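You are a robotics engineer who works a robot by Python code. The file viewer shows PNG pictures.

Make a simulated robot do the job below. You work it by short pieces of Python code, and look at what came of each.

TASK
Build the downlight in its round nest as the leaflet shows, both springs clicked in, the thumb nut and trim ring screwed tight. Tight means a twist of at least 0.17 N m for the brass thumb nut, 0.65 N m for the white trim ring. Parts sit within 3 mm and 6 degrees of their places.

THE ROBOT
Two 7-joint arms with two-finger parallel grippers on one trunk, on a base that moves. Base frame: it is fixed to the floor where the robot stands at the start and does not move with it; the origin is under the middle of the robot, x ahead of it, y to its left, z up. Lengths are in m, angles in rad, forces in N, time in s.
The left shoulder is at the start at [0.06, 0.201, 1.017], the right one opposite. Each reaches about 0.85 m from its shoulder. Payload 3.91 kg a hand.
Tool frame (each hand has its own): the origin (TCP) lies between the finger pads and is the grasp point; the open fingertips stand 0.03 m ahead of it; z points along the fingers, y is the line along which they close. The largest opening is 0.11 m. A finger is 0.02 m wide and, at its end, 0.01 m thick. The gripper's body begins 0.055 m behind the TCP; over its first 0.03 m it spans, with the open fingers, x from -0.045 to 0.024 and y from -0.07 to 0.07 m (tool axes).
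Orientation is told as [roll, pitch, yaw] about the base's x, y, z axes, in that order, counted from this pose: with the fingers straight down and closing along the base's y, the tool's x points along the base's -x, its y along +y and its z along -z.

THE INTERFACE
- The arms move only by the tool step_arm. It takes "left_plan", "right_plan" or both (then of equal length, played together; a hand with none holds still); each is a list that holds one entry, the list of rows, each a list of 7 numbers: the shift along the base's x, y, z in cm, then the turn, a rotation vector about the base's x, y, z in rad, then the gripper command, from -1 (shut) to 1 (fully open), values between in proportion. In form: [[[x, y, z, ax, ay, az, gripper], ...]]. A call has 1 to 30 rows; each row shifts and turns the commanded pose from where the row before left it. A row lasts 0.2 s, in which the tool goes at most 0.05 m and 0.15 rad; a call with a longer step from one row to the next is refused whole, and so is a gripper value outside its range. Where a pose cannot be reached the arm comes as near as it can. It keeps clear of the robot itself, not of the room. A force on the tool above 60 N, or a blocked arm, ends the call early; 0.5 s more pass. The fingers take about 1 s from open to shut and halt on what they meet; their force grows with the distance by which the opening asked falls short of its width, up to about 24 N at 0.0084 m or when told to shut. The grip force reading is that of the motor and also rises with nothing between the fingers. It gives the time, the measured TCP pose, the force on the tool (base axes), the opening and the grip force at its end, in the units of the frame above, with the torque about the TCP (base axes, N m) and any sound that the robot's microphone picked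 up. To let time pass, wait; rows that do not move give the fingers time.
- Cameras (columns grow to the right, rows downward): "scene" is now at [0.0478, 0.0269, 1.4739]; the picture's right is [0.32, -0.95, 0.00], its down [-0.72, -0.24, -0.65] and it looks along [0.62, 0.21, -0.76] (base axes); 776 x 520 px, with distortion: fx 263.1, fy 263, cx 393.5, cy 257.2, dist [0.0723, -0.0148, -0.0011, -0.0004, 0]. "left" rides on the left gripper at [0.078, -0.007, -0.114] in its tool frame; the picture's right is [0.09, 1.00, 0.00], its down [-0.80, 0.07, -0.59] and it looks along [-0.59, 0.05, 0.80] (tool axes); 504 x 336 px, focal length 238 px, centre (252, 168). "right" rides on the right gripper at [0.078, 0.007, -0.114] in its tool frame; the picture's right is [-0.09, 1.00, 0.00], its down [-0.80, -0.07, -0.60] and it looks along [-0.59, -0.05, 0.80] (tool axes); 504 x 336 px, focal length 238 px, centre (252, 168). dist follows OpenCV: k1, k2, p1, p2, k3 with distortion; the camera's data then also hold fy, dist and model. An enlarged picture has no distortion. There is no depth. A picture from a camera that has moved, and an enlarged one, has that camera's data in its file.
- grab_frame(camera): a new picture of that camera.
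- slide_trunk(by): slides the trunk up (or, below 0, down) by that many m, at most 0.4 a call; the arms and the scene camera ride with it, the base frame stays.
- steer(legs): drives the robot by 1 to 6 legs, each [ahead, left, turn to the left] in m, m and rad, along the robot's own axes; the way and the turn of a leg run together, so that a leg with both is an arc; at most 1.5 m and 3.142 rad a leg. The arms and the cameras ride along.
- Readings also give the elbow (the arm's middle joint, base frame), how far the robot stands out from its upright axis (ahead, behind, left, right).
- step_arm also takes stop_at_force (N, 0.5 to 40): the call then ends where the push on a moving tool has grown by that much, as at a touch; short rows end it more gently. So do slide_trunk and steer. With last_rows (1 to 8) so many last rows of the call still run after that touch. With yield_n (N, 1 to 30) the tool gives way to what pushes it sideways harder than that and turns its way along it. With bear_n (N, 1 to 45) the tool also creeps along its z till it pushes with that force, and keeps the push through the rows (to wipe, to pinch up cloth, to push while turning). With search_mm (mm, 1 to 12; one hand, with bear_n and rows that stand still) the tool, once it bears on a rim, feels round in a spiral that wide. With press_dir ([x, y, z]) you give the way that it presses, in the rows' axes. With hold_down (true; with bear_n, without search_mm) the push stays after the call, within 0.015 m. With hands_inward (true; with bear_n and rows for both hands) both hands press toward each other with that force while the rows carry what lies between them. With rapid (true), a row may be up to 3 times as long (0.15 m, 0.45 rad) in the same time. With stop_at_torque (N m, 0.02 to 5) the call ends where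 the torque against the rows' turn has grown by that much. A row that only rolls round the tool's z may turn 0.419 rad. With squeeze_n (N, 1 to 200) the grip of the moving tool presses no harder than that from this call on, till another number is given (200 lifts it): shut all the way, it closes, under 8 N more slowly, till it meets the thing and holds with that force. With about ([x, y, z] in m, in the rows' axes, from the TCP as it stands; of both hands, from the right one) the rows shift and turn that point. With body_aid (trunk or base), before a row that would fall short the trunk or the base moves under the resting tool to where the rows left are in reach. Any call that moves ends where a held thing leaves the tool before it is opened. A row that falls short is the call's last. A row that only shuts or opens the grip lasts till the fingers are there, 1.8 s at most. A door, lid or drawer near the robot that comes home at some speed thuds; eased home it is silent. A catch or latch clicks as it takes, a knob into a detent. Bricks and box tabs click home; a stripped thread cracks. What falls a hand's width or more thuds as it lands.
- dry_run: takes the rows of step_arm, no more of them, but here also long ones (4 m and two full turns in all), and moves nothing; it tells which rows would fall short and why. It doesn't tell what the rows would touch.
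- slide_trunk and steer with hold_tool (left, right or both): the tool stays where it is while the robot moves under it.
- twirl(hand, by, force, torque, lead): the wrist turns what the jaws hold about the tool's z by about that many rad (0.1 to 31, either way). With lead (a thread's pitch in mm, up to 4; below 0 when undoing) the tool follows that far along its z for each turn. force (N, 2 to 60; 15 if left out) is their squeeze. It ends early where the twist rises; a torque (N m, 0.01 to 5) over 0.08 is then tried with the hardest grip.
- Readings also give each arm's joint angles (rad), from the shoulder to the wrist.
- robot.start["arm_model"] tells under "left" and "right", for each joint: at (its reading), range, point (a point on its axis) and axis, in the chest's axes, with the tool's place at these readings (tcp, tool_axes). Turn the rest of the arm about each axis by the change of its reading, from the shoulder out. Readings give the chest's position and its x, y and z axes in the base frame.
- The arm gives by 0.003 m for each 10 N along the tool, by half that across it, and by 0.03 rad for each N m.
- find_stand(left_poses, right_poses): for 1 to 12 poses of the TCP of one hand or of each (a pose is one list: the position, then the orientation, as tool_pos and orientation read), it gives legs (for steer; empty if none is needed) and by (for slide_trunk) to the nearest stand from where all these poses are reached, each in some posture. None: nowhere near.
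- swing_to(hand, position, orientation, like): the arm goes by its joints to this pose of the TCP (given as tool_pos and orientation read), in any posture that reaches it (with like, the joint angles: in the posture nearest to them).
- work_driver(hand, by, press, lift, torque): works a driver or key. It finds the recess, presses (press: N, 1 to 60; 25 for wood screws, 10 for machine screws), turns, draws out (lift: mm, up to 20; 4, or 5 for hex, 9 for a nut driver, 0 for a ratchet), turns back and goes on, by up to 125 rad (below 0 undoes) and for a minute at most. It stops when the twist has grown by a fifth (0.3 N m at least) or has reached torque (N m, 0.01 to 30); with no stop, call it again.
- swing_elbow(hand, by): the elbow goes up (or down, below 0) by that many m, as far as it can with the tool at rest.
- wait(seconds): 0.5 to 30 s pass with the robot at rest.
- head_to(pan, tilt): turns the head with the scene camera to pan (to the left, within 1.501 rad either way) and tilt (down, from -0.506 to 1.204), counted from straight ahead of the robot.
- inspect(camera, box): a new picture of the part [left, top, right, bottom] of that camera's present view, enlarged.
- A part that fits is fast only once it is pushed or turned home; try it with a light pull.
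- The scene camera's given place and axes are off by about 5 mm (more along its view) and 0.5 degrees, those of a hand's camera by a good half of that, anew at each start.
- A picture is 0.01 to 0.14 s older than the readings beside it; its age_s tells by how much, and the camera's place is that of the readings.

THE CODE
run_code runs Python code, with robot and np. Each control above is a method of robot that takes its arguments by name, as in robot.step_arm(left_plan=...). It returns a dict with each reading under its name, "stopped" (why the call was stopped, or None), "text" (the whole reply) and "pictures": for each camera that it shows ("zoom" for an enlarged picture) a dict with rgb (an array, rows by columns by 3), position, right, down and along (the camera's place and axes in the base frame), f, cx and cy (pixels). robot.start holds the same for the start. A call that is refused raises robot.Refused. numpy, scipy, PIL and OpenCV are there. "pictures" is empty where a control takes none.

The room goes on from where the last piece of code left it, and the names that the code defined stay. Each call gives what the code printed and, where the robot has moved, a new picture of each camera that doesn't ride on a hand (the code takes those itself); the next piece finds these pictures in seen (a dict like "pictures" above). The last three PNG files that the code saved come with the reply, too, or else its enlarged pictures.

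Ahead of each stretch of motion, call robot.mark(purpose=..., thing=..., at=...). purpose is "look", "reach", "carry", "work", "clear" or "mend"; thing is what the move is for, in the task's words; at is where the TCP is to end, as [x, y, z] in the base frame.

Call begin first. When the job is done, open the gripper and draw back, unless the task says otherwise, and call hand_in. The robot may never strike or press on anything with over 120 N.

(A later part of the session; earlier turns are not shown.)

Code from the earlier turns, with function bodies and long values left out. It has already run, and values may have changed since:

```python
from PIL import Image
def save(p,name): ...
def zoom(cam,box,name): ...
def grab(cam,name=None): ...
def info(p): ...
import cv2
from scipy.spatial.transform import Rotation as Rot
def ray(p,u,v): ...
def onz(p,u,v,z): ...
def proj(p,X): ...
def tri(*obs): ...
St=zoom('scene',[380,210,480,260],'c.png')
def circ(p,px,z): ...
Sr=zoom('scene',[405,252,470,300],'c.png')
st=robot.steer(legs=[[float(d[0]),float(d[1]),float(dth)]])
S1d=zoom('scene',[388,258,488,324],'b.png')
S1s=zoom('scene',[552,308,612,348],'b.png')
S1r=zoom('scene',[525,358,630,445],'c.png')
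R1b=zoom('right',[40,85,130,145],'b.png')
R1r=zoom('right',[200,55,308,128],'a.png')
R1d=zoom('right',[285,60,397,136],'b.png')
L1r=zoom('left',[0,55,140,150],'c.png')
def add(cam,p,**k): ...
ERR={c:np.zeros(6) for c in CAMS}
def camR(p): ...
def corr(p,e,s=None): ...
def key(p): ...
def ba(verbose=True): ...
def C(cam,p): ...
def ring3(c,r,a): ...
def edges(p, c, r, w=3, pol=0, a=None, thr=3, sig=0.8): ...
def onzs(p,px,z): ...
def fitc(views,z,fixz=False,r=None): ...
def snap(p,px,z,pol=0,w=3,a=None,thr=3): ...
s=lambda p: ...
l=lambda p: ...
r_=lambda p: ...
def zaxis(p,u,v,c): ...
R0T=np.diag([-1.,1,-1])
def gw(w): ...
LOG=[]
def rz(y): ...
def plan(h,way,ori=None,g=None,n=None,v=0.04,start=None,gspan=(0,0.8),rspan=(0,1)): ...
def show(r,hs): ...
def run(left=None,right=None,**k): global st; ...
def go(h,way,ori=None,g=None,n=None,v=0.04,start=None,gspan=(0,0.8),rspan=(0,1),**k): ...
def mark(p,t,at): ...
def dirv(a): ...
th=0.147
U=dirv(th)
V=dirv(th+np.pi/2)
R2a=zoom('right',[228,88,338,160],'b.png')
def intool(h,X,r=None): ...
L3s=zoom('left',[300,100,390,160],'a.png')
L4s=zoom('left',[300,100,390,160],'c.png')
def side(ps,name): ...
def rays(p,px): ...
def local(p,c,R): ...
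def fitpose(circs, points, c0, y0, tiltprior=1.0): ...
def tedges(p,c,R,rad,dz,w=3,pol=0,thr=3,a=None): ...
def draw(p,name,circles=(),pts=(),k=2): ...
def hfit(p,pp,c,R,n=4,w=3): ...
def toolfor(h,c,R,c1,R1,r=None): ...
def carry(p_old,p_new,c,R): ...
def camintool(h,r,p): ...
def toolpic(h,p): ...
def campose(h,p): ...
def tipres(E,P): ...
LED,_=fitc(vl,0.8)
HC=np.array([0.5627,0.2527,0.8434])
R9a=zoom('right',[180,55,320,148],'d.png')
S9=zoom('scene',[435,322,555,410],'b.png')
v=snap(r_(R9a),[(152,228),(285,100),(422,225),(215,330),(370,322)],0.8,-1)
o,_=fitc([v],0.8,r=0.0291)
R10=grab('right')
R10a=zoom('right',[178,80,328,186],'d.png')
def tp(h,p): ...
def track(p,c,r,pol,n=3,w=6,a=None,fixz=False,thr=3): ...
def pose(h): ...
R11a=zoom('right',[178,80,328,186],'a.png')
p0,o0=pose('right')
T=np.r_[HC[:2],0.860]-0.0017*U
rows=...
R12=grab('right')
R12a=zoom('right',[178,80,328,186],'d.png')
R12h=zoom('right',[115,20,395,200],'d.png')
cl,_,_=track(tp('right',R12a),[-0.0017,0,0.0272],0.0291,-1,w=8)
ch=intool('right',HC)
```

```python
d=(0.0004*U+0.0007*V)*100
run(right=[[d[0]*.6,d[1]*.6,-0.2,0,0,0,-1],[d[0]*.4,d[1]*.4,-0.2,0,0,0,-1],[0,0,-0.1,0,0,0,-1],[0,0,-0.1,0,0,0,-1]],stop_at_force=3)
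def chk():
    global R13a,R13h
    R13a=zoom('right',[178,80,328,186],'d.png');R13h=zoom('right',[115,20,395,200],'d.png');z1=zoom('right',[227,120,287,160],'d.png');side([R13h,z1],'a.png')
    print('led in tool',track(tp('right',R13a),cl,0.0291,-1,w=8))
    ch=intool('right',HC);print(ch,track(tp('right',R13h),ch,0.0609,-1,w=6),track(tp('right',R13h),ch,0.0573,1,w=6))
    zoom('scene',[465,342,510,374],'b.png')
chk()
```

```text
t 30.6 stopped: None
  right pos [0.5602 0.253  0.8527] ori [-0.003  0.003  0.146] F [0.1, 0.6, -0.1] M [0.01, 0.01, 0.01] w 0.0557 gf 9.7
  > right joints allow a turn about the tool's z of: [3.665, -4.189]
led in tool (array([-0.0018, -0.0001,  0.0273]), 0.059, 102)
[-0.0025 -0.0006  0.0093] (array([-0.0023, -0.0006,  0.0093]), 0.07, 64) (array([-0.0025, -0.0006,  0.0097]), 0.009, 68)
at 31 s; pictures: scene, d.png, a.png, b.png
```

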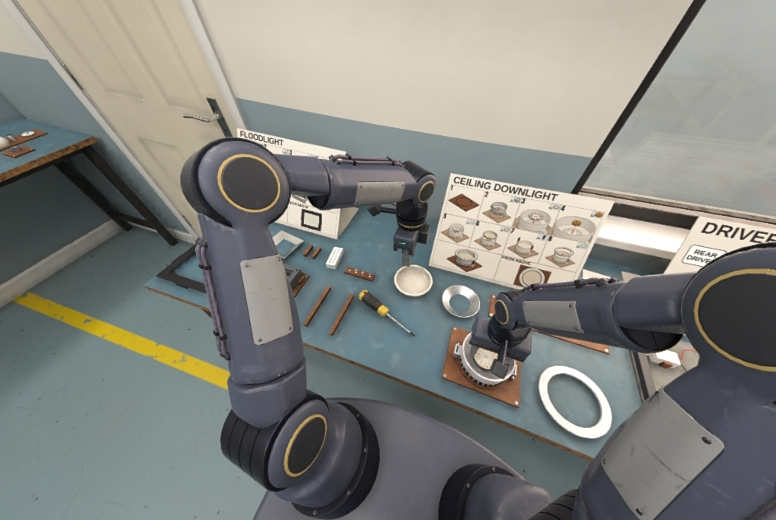

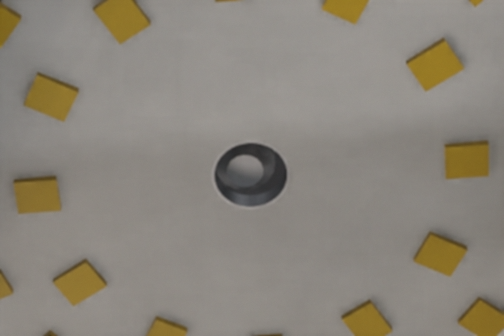

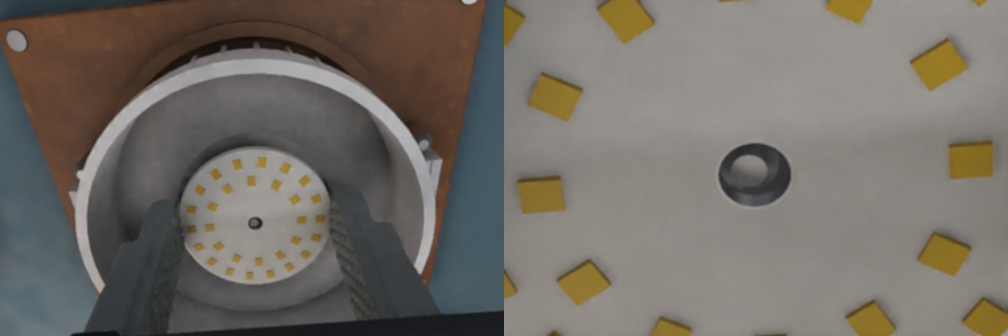

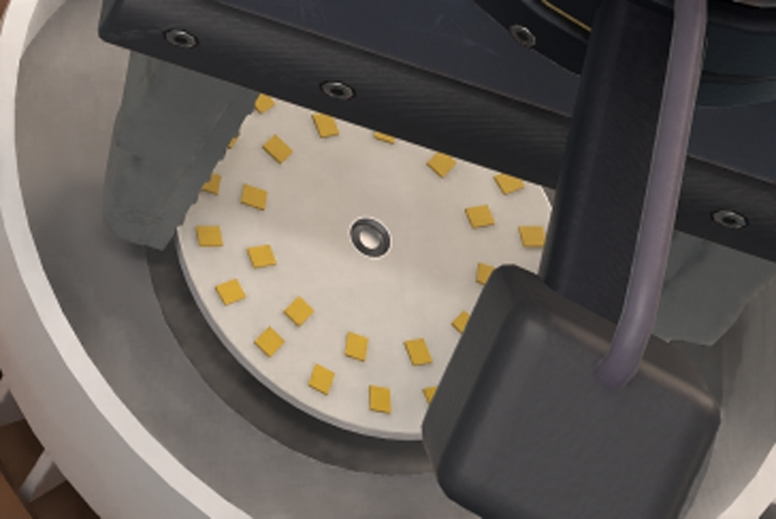

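```python
d=(0.0005*U-0.0004*V)*100
run(right=[[d[0],d[1],-0.1,0,0,0,-1]]+[[0,0,-0.2,0,0,0,-1]]*4+[[0,0,-0.1,0,0,0,-1]]*6,stop_at_force=4)
chk()
```

```text
t 32.9 stopped: stopped in row 9 (right hand): the force on the tool changed by as much as was asked; the commanded pose now lies on the row's line, as far along as the tool got
  right pos [0.5599 0.2525 0.8432] ori [-0.003  0.003  0.146] F [0.1, -0.5, 0.2] M [-0.02, 0.02, 0.03] w 0.0557 gf 9.5
  > right joints allow a turn about the tool's z of: [3.665, -4.363]
  > stopped in row 9 (right hand): the force on the tool changed by as much as was asked; the commanded pose now lies on the row's line, as far along as the tool got
led in tool (array([-0.0018, -0.    ,  0.0272]), 0.073, 101)
[-0.0028 -0.0002 -0.0002] (array([-0.0018,  0.0002, -0.0014]), 0.055, 66) (array([-0.002 ,  0.0001, -0.001 ]), 0.055, 68)
at 33 s; pictures: scene, d.png, a.png, b.png
```

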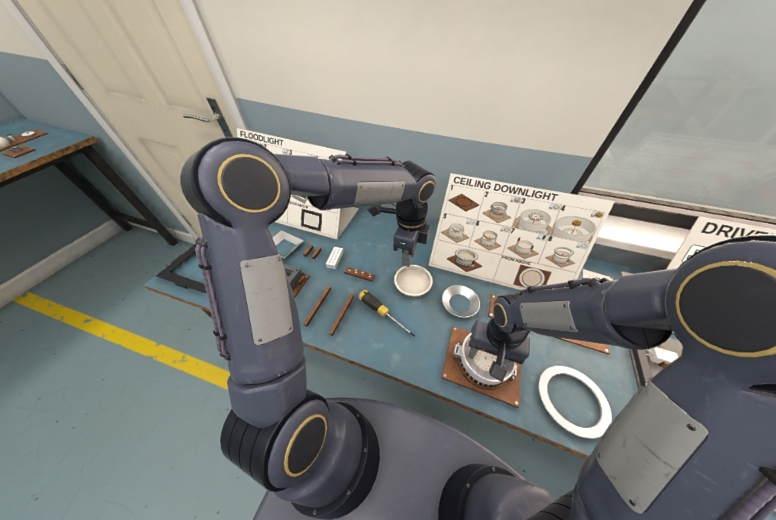

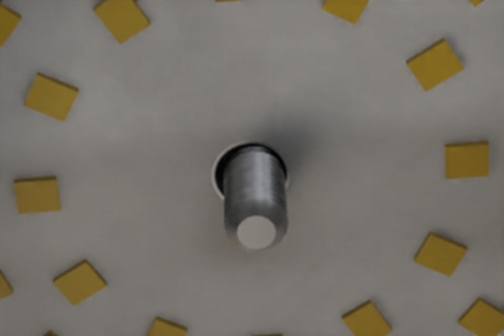

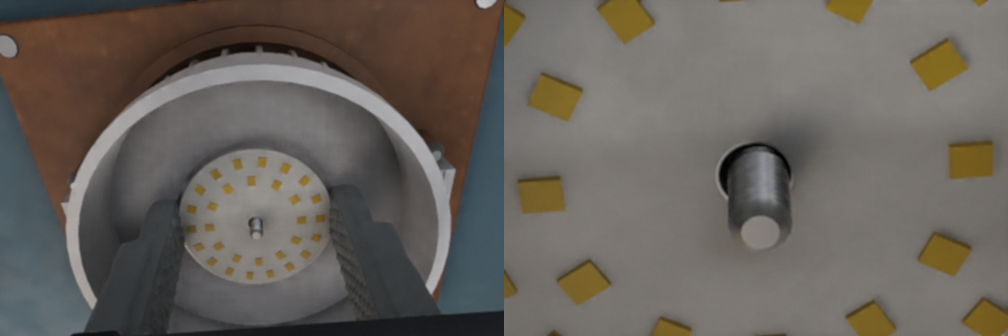

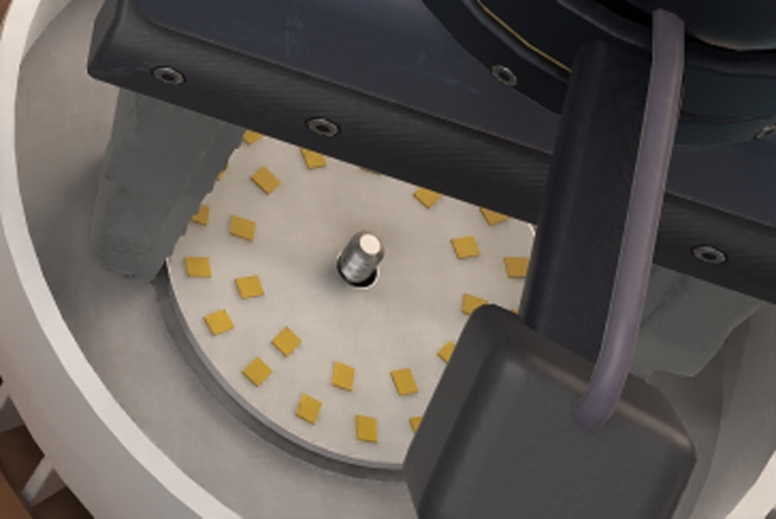

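```python
mark('clear','LED board',[HC[0],HC[1],0.89])
run(right=[[0,0,0,0,0,0,gw(0.066)]])
R14a=zoom('right',[178,80,328,186],'d.png');R14s=zoom('right',[227,120,287,160],'d.png');R14h=zoom('right',[115,20,395,200],'d.png');st14=st
print('led in tool',track(tp('right',R14a),cl+[0,0,0.0015],0.0291,-1,w=6),track(tp('right',R14h),[-0.0018,0.0002,-0.0014],0.0609,-1,w=4))
NUT=np.array([0.7553,0.1643,0.7967])
p0,o0=pose('right')
mark('reach','brass thumb nut',[NUT[0],NUT[1],0.8195])
go('right',[p0+[0,0,0.03],p0+[0.015,-0.006,0.052],[0.68,0.195,0.895],[NUT[0]-0.003,NUT[1]+0.001,0.86],[NUT[0],NUT[1],0.843]],th,gw(0.04),v=0.032,gspan=(0.25,0.8))
R15a=zoom('right',[215,95,295,148],'d.png');side([R14a,R15a],'a.png')
S15=zoom('scene',[455,335,520,380],'b.png');S15n=zoom('scene',[515,300,551,326],'c.png')
```

```text
t 33.8 stopped: None
  right pos [0.561  0.252  0.8416] ori [-0.001 -0.004  0.147] F [-0.3, -0.3, 0.3] M [0.03, 0.04, -0.01] w 0.0657 gf 0.1
  > left_mean force: [-0.06, -0.17, 0.24]
  > right_mean force: [-0.11, -0.25, 1.05]
  > right joints allow a turn about the tool's z of: [3.665, -4.363]
led in tool (array([-0.0024, -0.0005,  0.0291]), 0.06, 94) (array([-0.0024, -0.0002, -0.0017]), 0.066, 61)
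t 36.8 stopped: None
  right pos [0.7539 0.1641 0.8426] ori [-0.002  0.004  0.148] F [0.3, 0.1, 0.3] M [0.0, -0.01, -0.02] w 0.0416 gf 0.1
  > right joints allow a turn about the tool's z of: [3.665, -3.491]
at 37 s; pictures: scene, a.png, b.png, c.png
```

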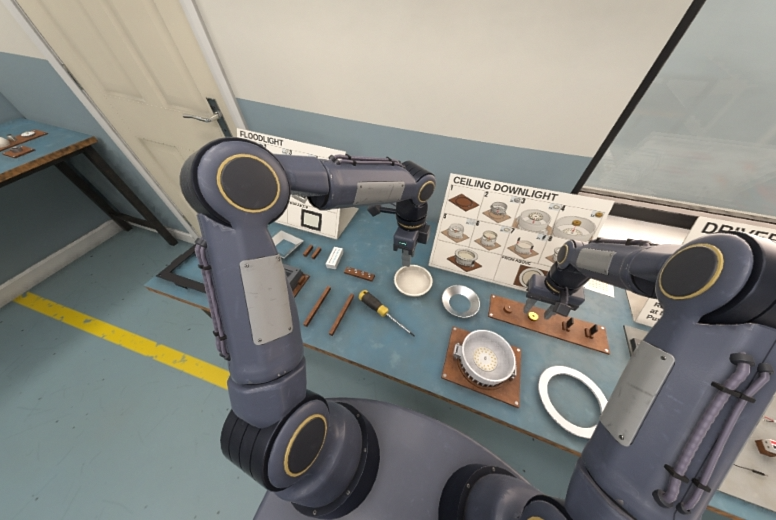

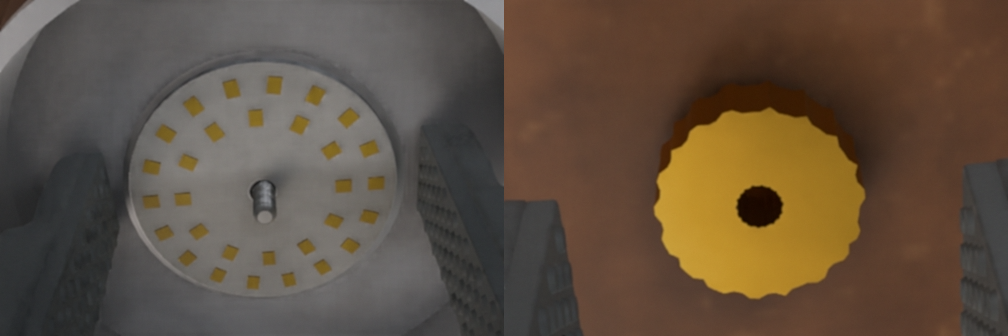

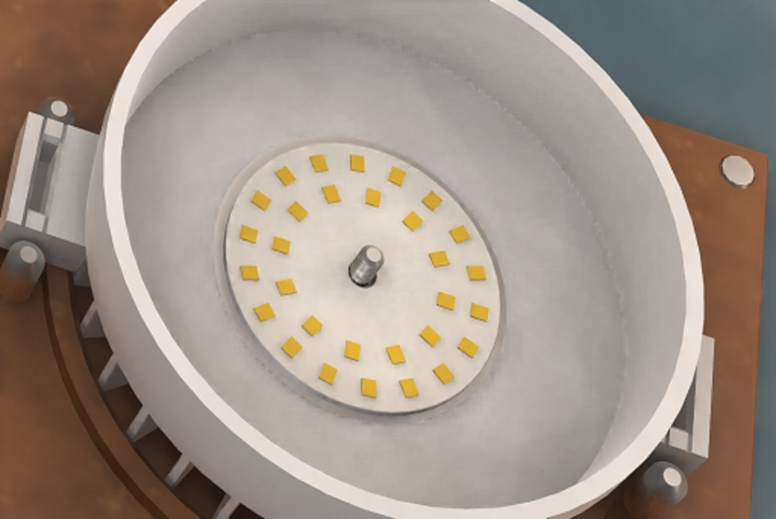

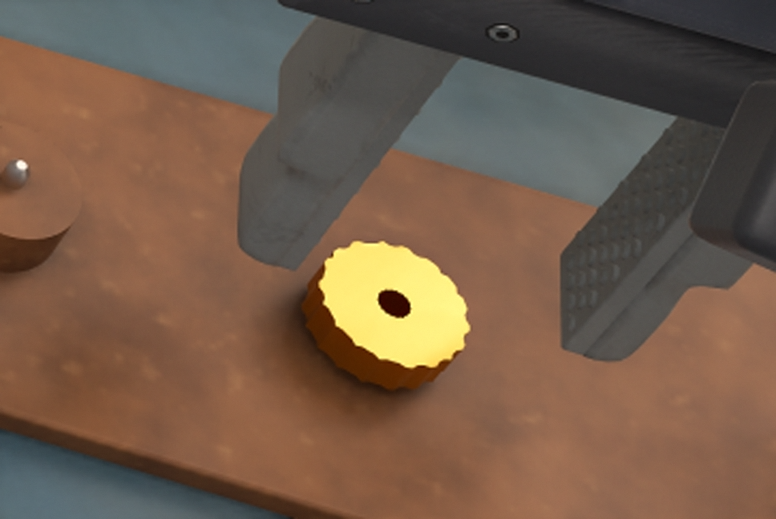

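```python
q=tp('right',R15a)
zt_=pose('right')[0][2]-NUT[2]
cn=onz(q,255.5,206,zt_);print('nut in tool',cn)
tips=[(150,207),(267,108),(361,194),(248,298),(188,126),(333,133),(346,248),(177,270)]
print(fitc([(q,tips)],zt_,True),fitc([(q,tips)],zt_,r=0.013))
for hh in (0.008,0.009,0.01,0.011): print(hh,np.linalg.norm(onz(q,264,82,zt_+hh)[:2]-cn[:2]))
def tobase(h,v): return pose(h)[1].apply(R0T@np.array(v))
p0,o0=pose('right')
d=tobase('right',cn-[0,0,0.0228]);print(d)
assert np.linalg.norm(d-[0,0,-0.023])<0.004
go('right',[p0+d],th,gw(0.035),v=0.01,start=(p0,o0))
R16a=zoom('right',[217,115,297,168],'a.png')
def nutfit(p):
    im=p['rgb'].astype(float);R_,G_,B_=im[...,0],im[...,1],im[...,2]
    m=((G_>0.62*R_)&(B_<0.62*G_)&(G_>45)).astype(np.uint8)
    m=cv2.morphologyEx(m,cv2.MORPH_OPEN,np.ones((5,5),np.uint8))
    cs,hi=cv2.findContours(m,cv2.RETR_CCOMP,cv2.CHAIN_APPROX_NONE)
    i=max(range(len(cs)),key=lambda i:cv2.contourArea(cs[i]))
    hull=cv2.convexHull(cs[i])[:,0]
    return fitc([(tp('right',p),hull)],0.023,r=0.013)
print(nutfit(R15a),nutfit(R16a))
```

```text
nut in tool [-0.0007 -0.0005  0.0453]
(array([-0.0006, -0.0006,  0.0453,  0.0126]), 0.148) (array([-0.0033, -0.0008,  0.0507,  0.013 ]), 0.151)
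0.008 0.012124351745029297
0.009 0.011720963293462958
0.01 0.011317881966452982
0.011 0.010915141789127699
[ 0.0007 -0.0005 -0.0225]
t 37.8 stopped: None
  right pos [0.755  0.165  0.8214] ori [ 0.003 -0.003  0.149] F [-0.7, -0.1, 0.0] M [0.0, -0.02, -0.02] w 0.0353 gf 0.1
  > right joints allow a turn about the tool's z of: [3.665, -3.665]
(array([-0.0034, -0.0008,  0.0504,  0.013 ]), 0.043) (array([-0.0026, -0.0002,  0.0295,  0.013 ]), 0.024)
at 38 s; pictures: scene, a.png
```

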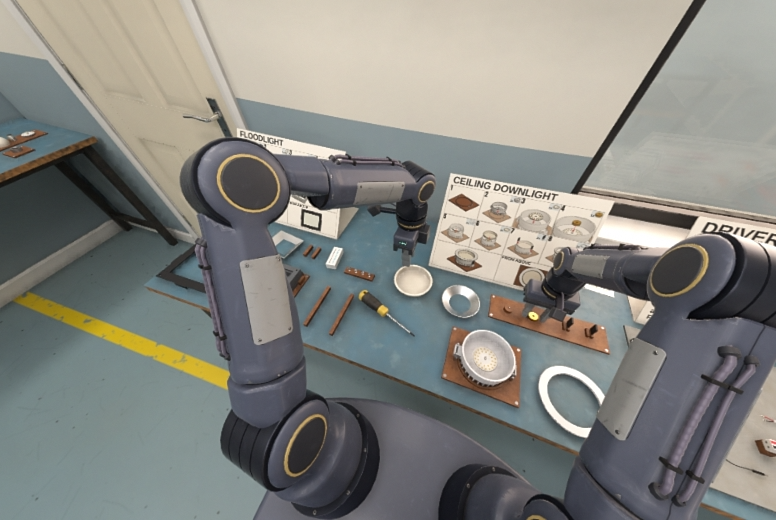

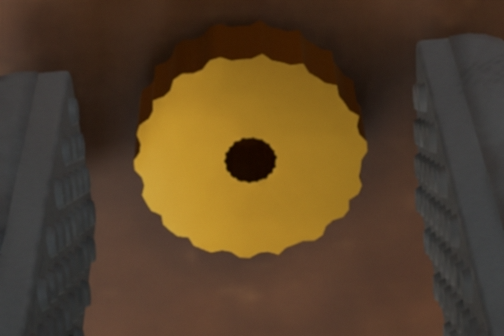

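```python
def nutfit(p,r=0.01258):
    im=p['rgb'].astype(float);R_,G_,B_=im[...,0],im[...,1],im[...,2]
    m=((G_>0.62*R_)&(B_<0.62*G_)&(G_>45)).astype(np.uint8)
    m=cv2.morphologyEx(m,cv2.MORPH_OPEN,np.ones((5,5),np.uint8))
    cs,hi=cv2.findContours(m,cv2.RETR_CCOMP,cv2.CHAIN_APPROX_NONE)
    i=max(range(len(cs)),key=lambda i:cv2.contourArea(cs[i]))
    hull=cv2.convexHull(cs[i])[:,0]
    return fitc([(tp('right',p),hull)],0.023,r=r)
print(nutfit(R16a))
X=onz(s(S15n),418,367,NUT[2]);print('thick',NUT[2]-zaxis(s(S15n),399,389,X)[2])
run(right=[[0,0,0,0,0,0,-1]],squeeze_n=15)
R17a=zoom('right',[217,115,297,168],'a.png');print(nutfit(R17a))
Image.fromarray(np.hstack([cv2.resize(L3s['rgb'][150:250,200:300],None,fx=5,fy=5,interpolation=cv2.INTER_CUBIC),cv2.resize(L4s['rgb'][160:260,170:270],None,fx=5,fy=5,interpolation=cv2.INTER_CUBIC),cv2.resize(R14s['rgb'][135:260,190:315],None,fx=4,fy=4,interpolation=cv2.INTER_CUBIC)])).save('b.png')
```

```text
(array([ 0.    , -0.    ,  0.0249,  0.0126]), 0.023)
thick 0.008111542186686305
t 38.5 stopped: None
  right pos [0.7555 0.1648 0.8209] ori [ 0.003 -0.001  0.149] F [0.8, 0.6, 0.1] M [0.0, -0.02, -0.01] w 0.0243 gf 13.2
  > left_mean force: [-0.2, 0.14, -0.08]
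  > right_mean force: [-0.48, 0.04, -0.01]
  > right joints allow a turn about the tool's z of: [3.665, -3.665]
(array([ 0.0006, -0.    ,  0.0242,  0.0126]), 0.047)
at 39 s; pictures: scene, a.png, b.png
```

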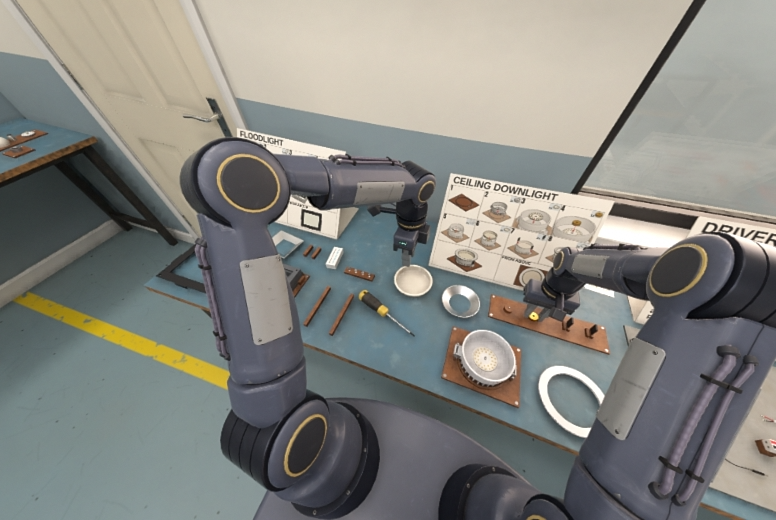

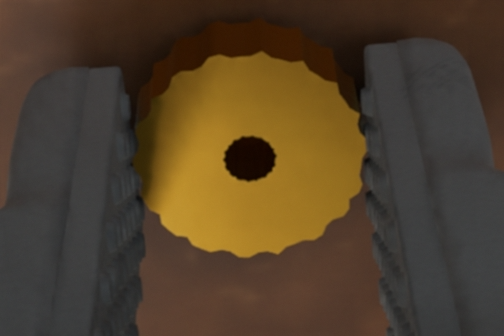

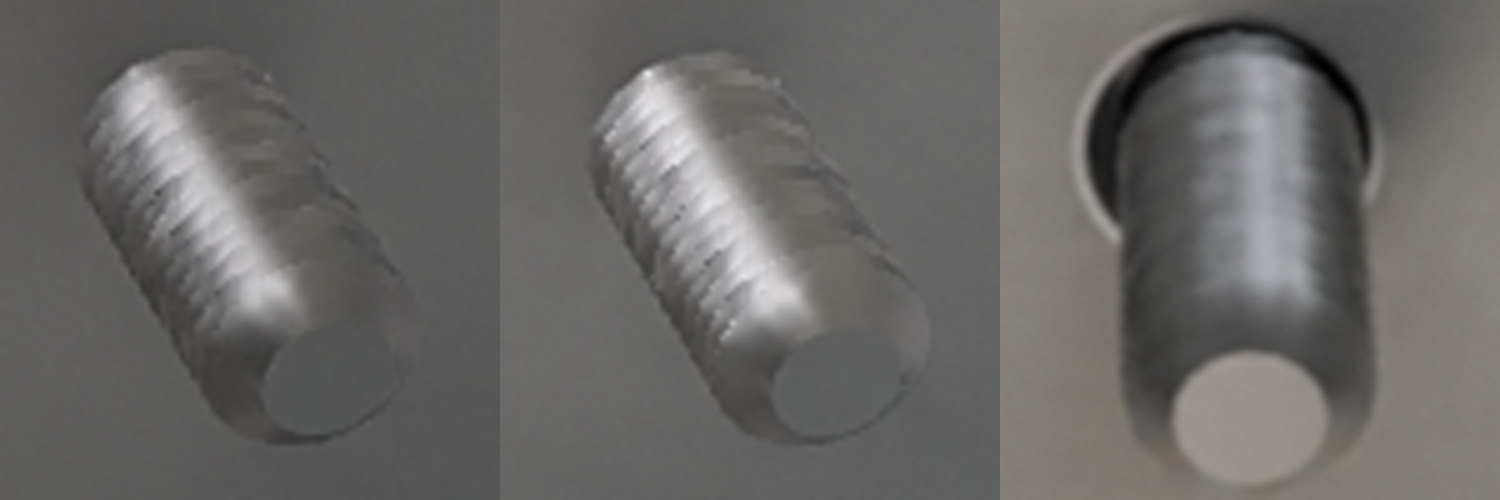

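```python
p0,o0=pose('right')
T=np.r_[HC[:2],0.862]+0.0005*U
mark('carry','brass thumb nut',[T[0],T[1],0.853])
rows=[[0,0,0.3,0,0,0,-1],[0,0,0.7,0,0,0,-1]]+plan('right',[p0+[-0.006,0.002,0.045],[0.67,0.205,0.90],[T[0]+0.012,T[1]-0.005,0.895],[T[0],T[1],0.877],T],th,v=0.03,start=(p0+[0,0,0.01],o0))
run(right=rows)
def chkn():
    global Rn_,Ra_,Rh_,cn,cs_
    Rn_=zoom('right',[217,115,297,168],'d.png');Ra_=zoom('right',[178,70,328,176],'d.png');Rh_=zoom('right',[115,20,395,200],'d.png');side([Ra_,Rn_],'a.png')
    cn=nutfit(Rn_)[0][:3];print('nut in tool',cn)
    ch=intool('right',HC);a=track(tp('right',Rh_),ch,0.0609,-1,w=6);b=track(tp('right',Rh_),ch,0.0573,1,w=6);print('rim',ch,a,b)
    cs_=(a[0]+b[0])/2
    print('led',track(tp('right',Ra_),cs_+[0,0,0.0305],0.0291,-1,w=4))
    print('nut top below rim',cn[2]-cs_[2])
    zoom('scene',[465,342,510,374],'b.png')
chkn()
```

```text
t 42.1 stopped: None
  right pos [0.5649 0.2542 0.8607] ori [ 0.003 -0.001  0.149] F [0.4, 0.2, -0.6] M [0.03, -0.04, 0.02] w 0.0241 gf 13.1
  > right joints allow a turn about the tool's z of: [3.665, -4.189]
nut in tool [0.0099 0.0004 0.0107]
rim [ 0.0024 -0.0012  0.0173] (array([0.0022, 0.0002, 0.0177]), 0.011, 80) (array([0.002 , 0.0002, 0.0182]), 0.008, 86)
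led (array([ 0.0024, -0.0002,  0.0465]), 0.051, 58)
nut top below rim -0.007330604432643481
at 42 s; pictures: scene, d.png, a.png, b.png
```

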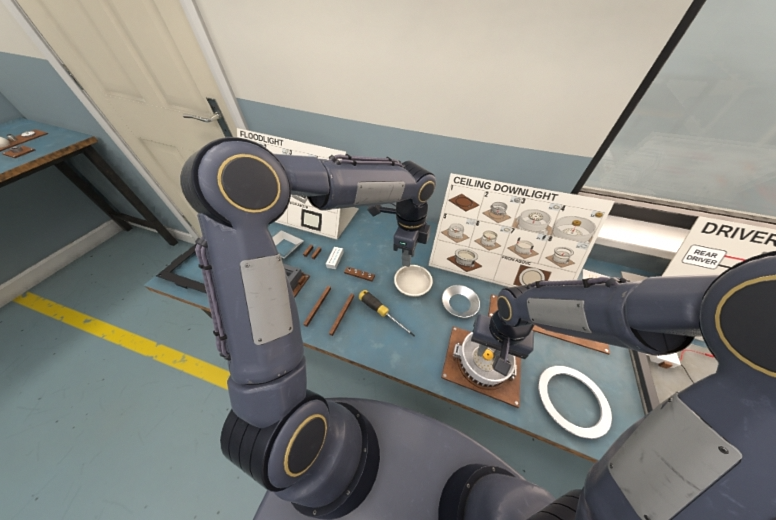

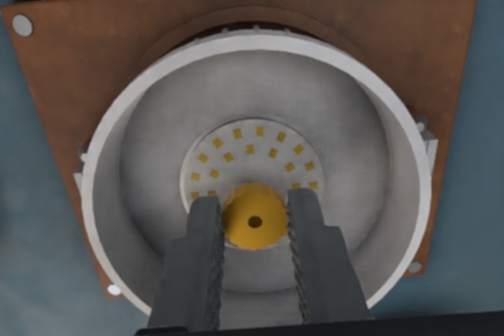

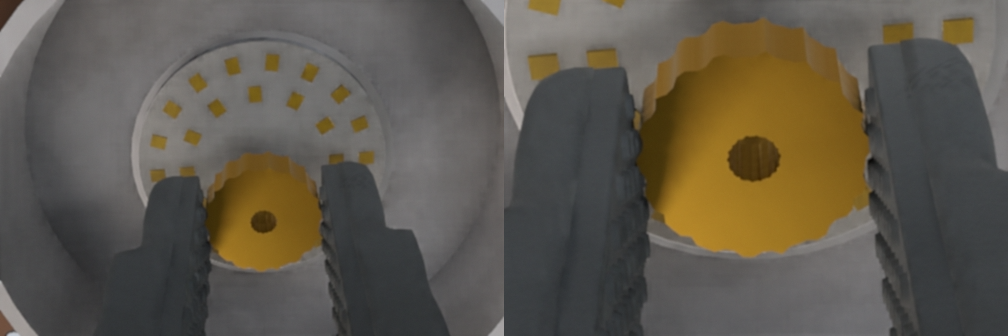

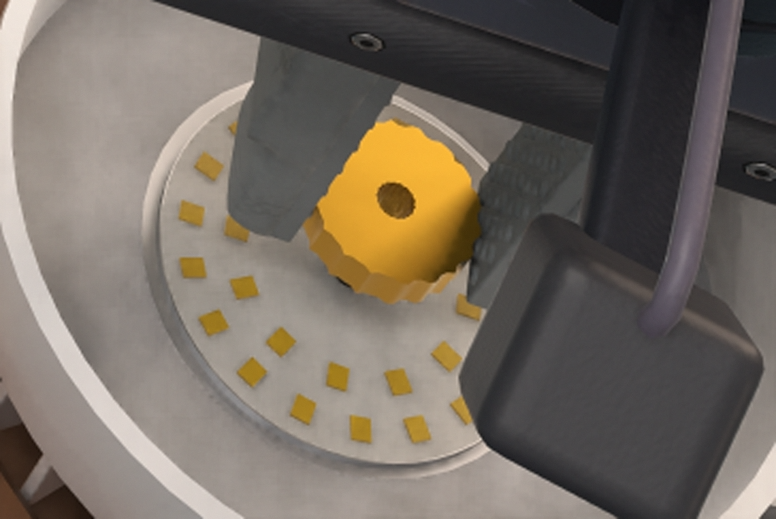

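```python
d=(-0.0018*U+0.0001*V)*100
run(right=[[d[0]*.6,d[1]*.6,-0.15,0,0,0,-1],[d[0]*.4,d[1]*.4,-0.15,0,0,0,-1],[0,0,-0.12,0,0,0,-1]],stop_at_force=3)
def chkn():
    global Rn_,Ra_,Rh_,cs_,Sn_
    Rn_=zoom('right',[217,115,297,168],'d.png');Ra_=zoom('right',[178,70,328,176],'d.png');Rh_=zoom('right',[115,20,395,200],'a.png');side([Rh_,Rn_],'a.png')
    ch=intool('right',HC);a=track(tp('right',Rh_),ch,0.0609,-1,w=6);b=track(tp('right',Rh_),ch,0.0573,1,w=6);print('rim',ch,a,b)
    cs_=(a[0]+b[0])/2
    print('led',track(tp('right',Ra_),cs_+[0,0,0.0305],0.0291,-1,w=4,fixz=True))
    Sn_=zoom('scene',[465,342,510,374],'b.png')
chkn()
```

```text
t 43.2 stopped: None
  right pos [0.5632 0.254  0.8576] ori [ 0.003 -0.001  0.149] F [0.2, -0.8, -0.7] M [-0.04, 0.0, 0.01] w 0.0241 gf 13.0
  > right joints allow a turn about the tool's z of: [3.665, -4.189]
rim [ 0.0007 -0.0013  0.0142] (array([ 0.0004, -0.    ,  0.0138]), 0.049, 80) (array([ 0.0002, -0.    ,  0.0143]), 0.002, 87)
led (array([ 0.    , -0.0004,  0.0445]), 0.053, 51)
at 43 s; pictures: scene, d.png, a.png, b.png
```

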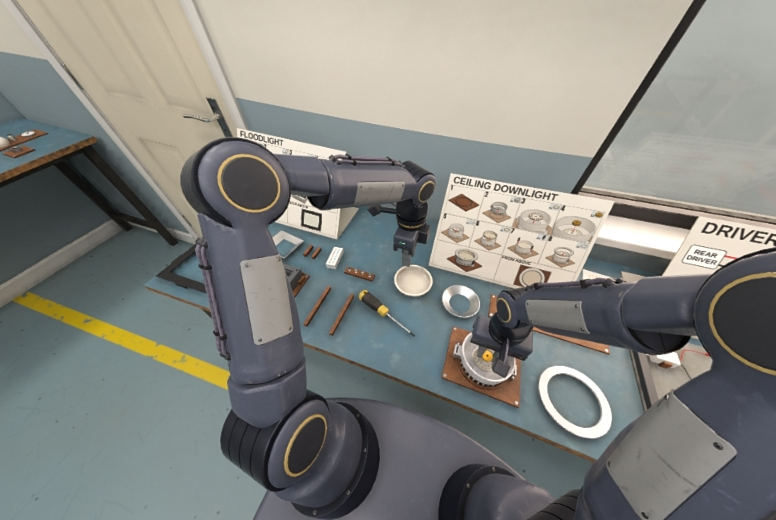

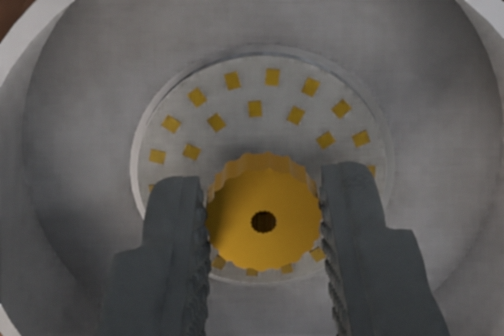

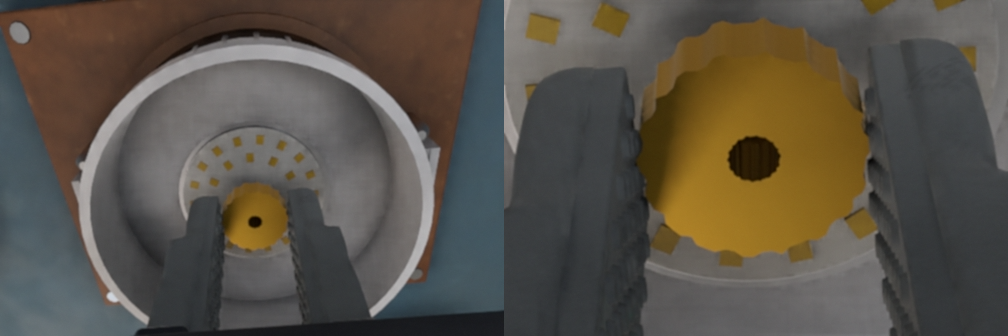

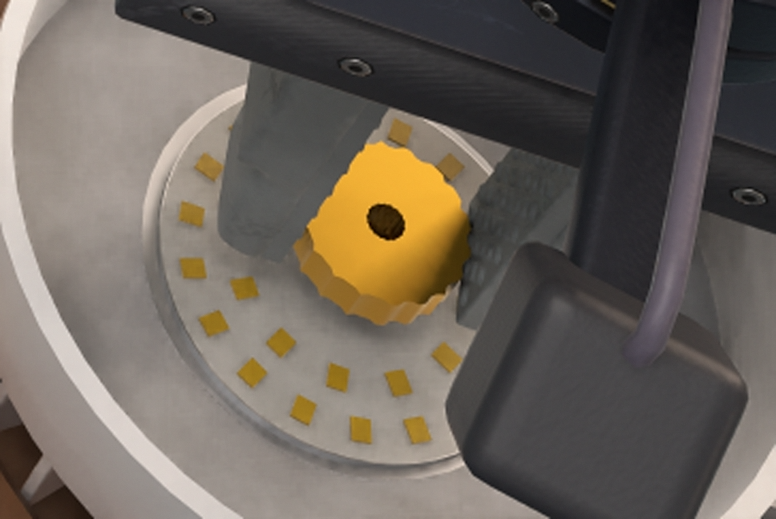

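```python
run(right=[[0,0,-0.08,0,0,0,-1]]*14,stop_at_force=3)
chkn()
```

```text
t 45.7 stopped: stopped in row 9 (right hand): the force on the tool changed by as much as was asked; the commanded pose now lies on the row's line, as far along as the tool got
  right pos [0.5637 0.2519 0.8514] ori [0.002 0.    0.138] F [1.3, 1.2, -1.5] M [-0.02, -0.01, 0.01] w 0.0241 gf 12.7
  > right joints allow a turn about the tool's z of: [3.665, -4.189]
  > stopped in row 9 (right hand): the force on the tool changed by as much as was asked; the commanded pose now lies on the row's line, as far along as the tool got
rim [0.0009 0.0009 0.008 ] (array([ 0.0009, -0.0001,  0.0085]), 0.058, 80) (array([ 0.0007, -0.0001,  0.0089]), 0.005, 87)
led (array([ 0.0008, -0.0005,  0.0392]), 0.059, 49)
at 46 s; pictures: scene, d.png, a.png, b.png
```

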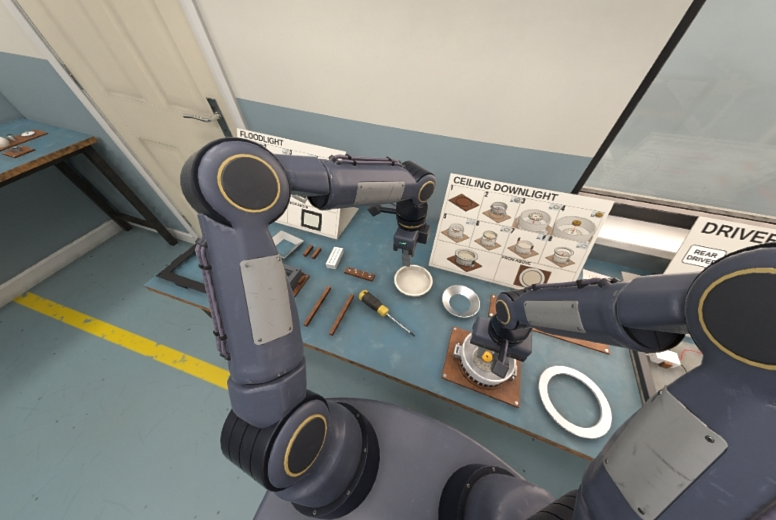

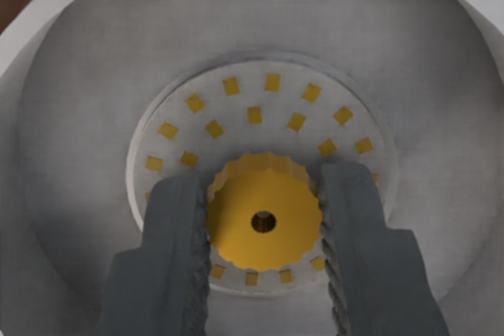

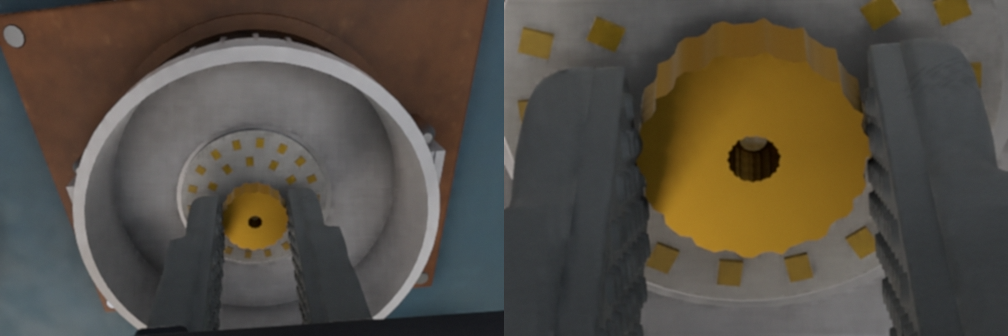

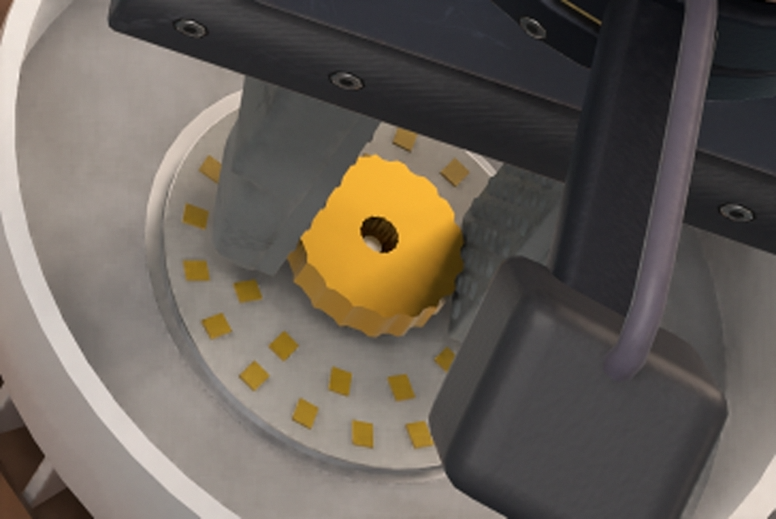

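```python
mark('work','brass thumb nut',[HC[0],HC[1],0.845])
st=robot.twirl(hand='right',by=12.57,force=15,torque=0.22,lead=1.0);LOG.append(st);show(st,['right'])
chkn()
def nutz(p,c=[0,0,0.0246]): return track(tp('right',p),np.array(c),0.01235,0,w=6,thr=1.5)
print(nutz(Rn_))
```

```text
t 71.7 stopped: None
  right pos [0.5619 0.2544 0.8518] ori [ 0.    0.   -3.01] F [0.1, -0.8, -0.2] M [-0.01, -0.01, 0.03] w 0.0381 gf 0.1
  > left_mean force: [0.1, 0.08, -0.22]
  > right_mean force: [0.18, -0.16, 0.11]
  > fingers rolled: 12.566
  > strokes: 5
rim [0.0006 0.0018 0.0084] (array([0.0004, 0.0001, 0.0084]), 0.086, 73) (array([0.0002, 0.0001, 0.0087]), 0.058, 79)
led (array([-0.0009, -0.0001,  0.0391]), 0.095, 49)
(array([0.0004, 0.0003, 0.0252]), 0.09, 68)
at 72 s; pictures: scene, d.png, a.png, b.png
```

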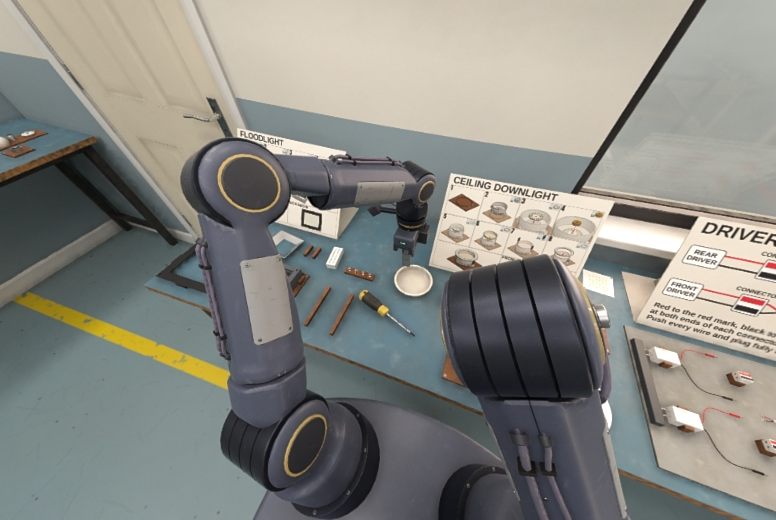

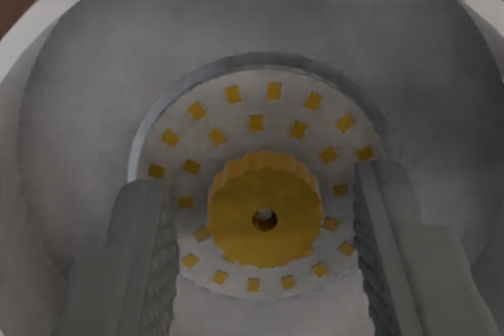

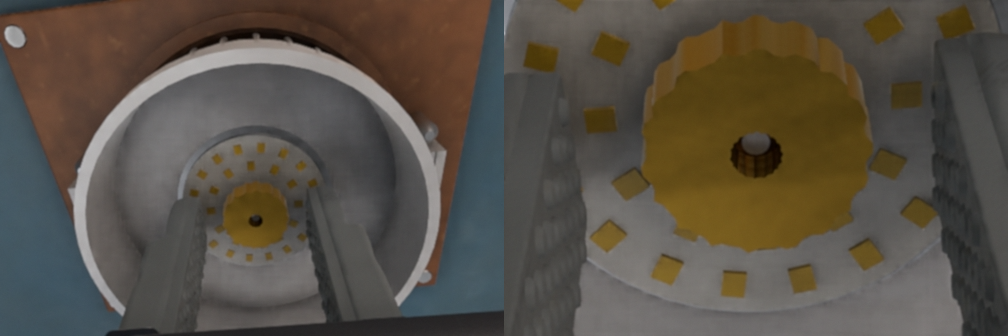

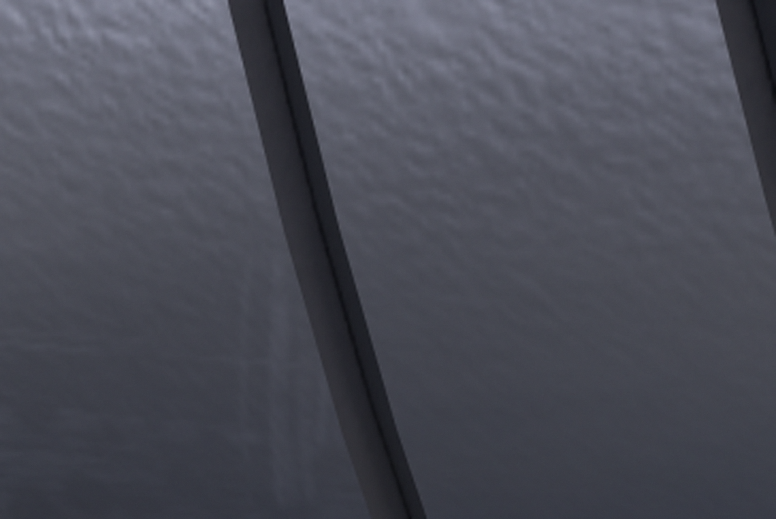

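```python
print(st['text'])
z1=zoom('right',[237,126,277,153],'a.png')
```

```text
t: 71.7
left_tool_pos: [0.6591, 0.5205, 0.9696]
left_orientation: [-0.001, -0.009, -1.422]
left_ft_force: [-0.2, 0.6, -0.3]
left_mean force: [0.1, 0.08, -0.22]
left_moment: [0.03, 0.0, 0.0]
left_gripper_width: 0.0255
left_grasp_force: 0.0
left_joint angles: [-0.086, 0.572, 0.267, 1.555, -0.504, 1.196, -1.042]
left_elbow: [0.3854, 0.6303, 1.2913]
right_tool_pos: [0.5619, 0.2544, 0.8518]
right_orientation: [0.0, 0.0, -3.01]
right_ft_force: [0.1, -0.8, -0.2]
right_mean force: [0.18, -0.16, 0.11]
right_moment: [-0.01, -0.01, 0.03]
right_gripper_width: 0.0381
right_grasp_force: 0.1
right_joint angles: [-1.192, 0.942, -1.147, 2.169, 0.787, 0.728, 2.745]
right_elbow: [0.3636, 0.3045, 1.2911]
trunk travel left (down, up): [-0.462, 0.128]
robot x, y, heading: [0.1991, 0.3065, 0.17]
stands out: [0.548, 0.287, 0.358, 0.293]
chest position: [0.1996, 0.3095, 1.0178]
chest axes: [[0.9859, 0.1676, -0.0018], [-0.1676, 0.9859, -0.0005], [0.0017, 0.0008, 1.0]]
head pan, tilt: [0.328, 0.86]
fingers rolled: 12.566
strokes: 5
at 72 s; pictures: a.png
```

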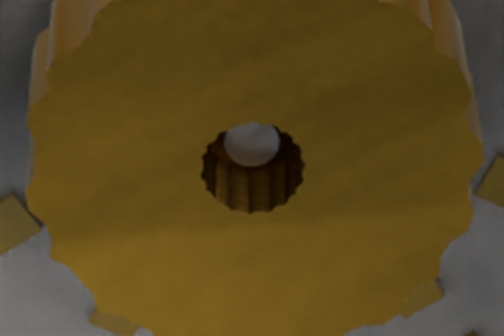

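```python
st=robot.twirl(hand='right',by=31,force=15,torque=0.22,lead=0.9);LOG.append(st);show(st,['right'])
chkn();z1=zoom('right',[237,126,277,153],'b.png');print(nutz(Rn_))
```

```text
t 117.8 stopped: the twist at the wrist rose to the torque asked for
  right pos [0.5628 0.2518 0.8515] ori [ 0.003  0.003 -0.009] F [-0.3, -0.3, 0.7] M [-0.02, 0.0, 0.0] w 0.0383 gf 0.1
  > left_mean force: [0.29, 0.17, -0.02]
  > right_mean force: [0.43, 0.09, 0.09]
  > fingers rolled: 13.736
  > strokes: 8
rim [0.0001 0.0009 0.0081] (array([-0.0001,  0.    ,  0.008 ]), 0.056, 75) (array([-0.0002,  0.    ,  0.0084]), 0.058, 78)
led (array([-0.0001,  0.0001,  0.0387]), 0.057, 48)
(array([-0.0013, -0.    ,  0.0281]), 0.103, 78)
at 118 s; pictures: scene, d.png, a.png, b.png
```

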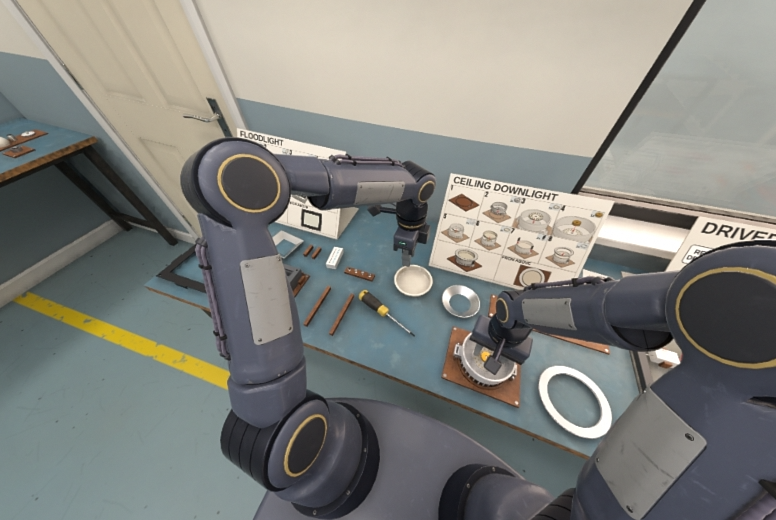

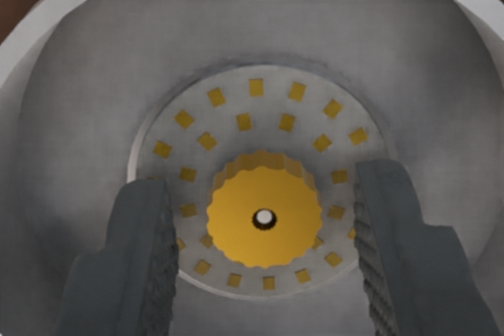

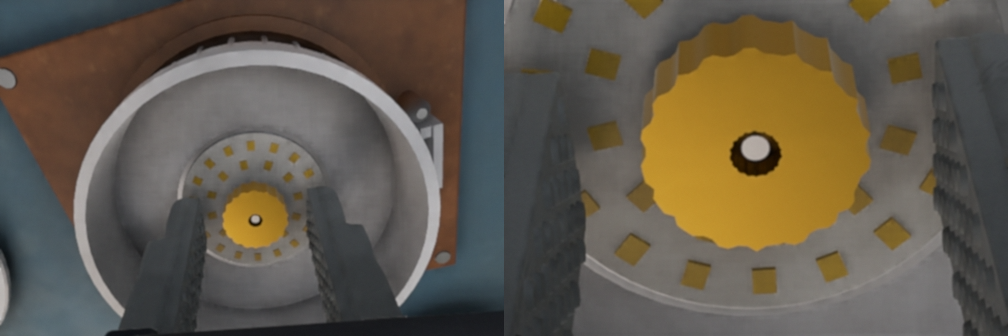

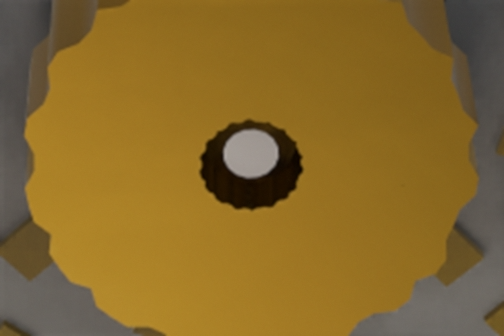

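```python
DIF,_=fitc([snap(s(S1d),[(51,170),(200,55),(348,185),(205,296)],0.8,-1),snap(r_(R1d),[(99,200),(285,27),(405,140),(215,318)],0.8,-1)],0.8)
REF,_=fitc([snap(s(S1d),[(423,320),(545,213),(714,360),(595,462)],0.8,-1),snap(r_(R1r),[(108,175),(250,32),(394,175),(252,316)],0.8,-1),snap(l(L1r),[(45,165),(110,110),(288,260),(225,312)],0.8,-1)],0.8)
REFh,_=fitc([snap(s(S1d),[(477,345),(548,283),(642,365),(572,425)],0.78,0),snap(r_(R1r),[(171,168),(250,89),(330,168),(252,248)],0.78,1),snap(l(L1r),[(121,182),(160,148),(256,228),(215,262)],0.78,1)],0.78)
RING,_=fitc([snap(s(S1r),[(222,190),(315,97),(531,310),(435,409)],0.79,1),snap(s(Sr),[(205,240),(370,110),(574,272),(410,404)],0.79,1)],0.79)
print(DIF,REF,REFh,RING)
SP1,e=tri((s(S1s),280,164),(r_(R1b),314,217),(s(St),480.5,207));print(SP1,e)
SP2,e=tri((s(S1s),570,248),(r_(R1b),147,228),(r_(R2a),199,232));print(SP2,e)
print(np.arctan2(*(SP1-SP2)[[1,0]])-np.pi/2,np.linalg.norm(SP1-SP2))
L20d=zoom('left',[210,18,380,136],'a.png');L20r=zoom('left',[215,145,305,208],'b.png');S20r=zoom('scene',[436,280,488,322],'c.png')
```

```text
[0.7054 0.5159 0.7976 0.0605] [0.706  0.3589 0.7944 0.0555] [0.706  0.3588 0.7798 0.0318] [0.582  0.0507 0.792  0.0553]
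[0.7689 0.0808 0.8251] [0.0001 0.0006 0.0005]
[0.7769 0.0263 0.8247] [0.0002 0.0003 0.0001]
0.1463134676148845 0.05509162015470503
at 118 s; pictures: a.png, b.png, c.png
```

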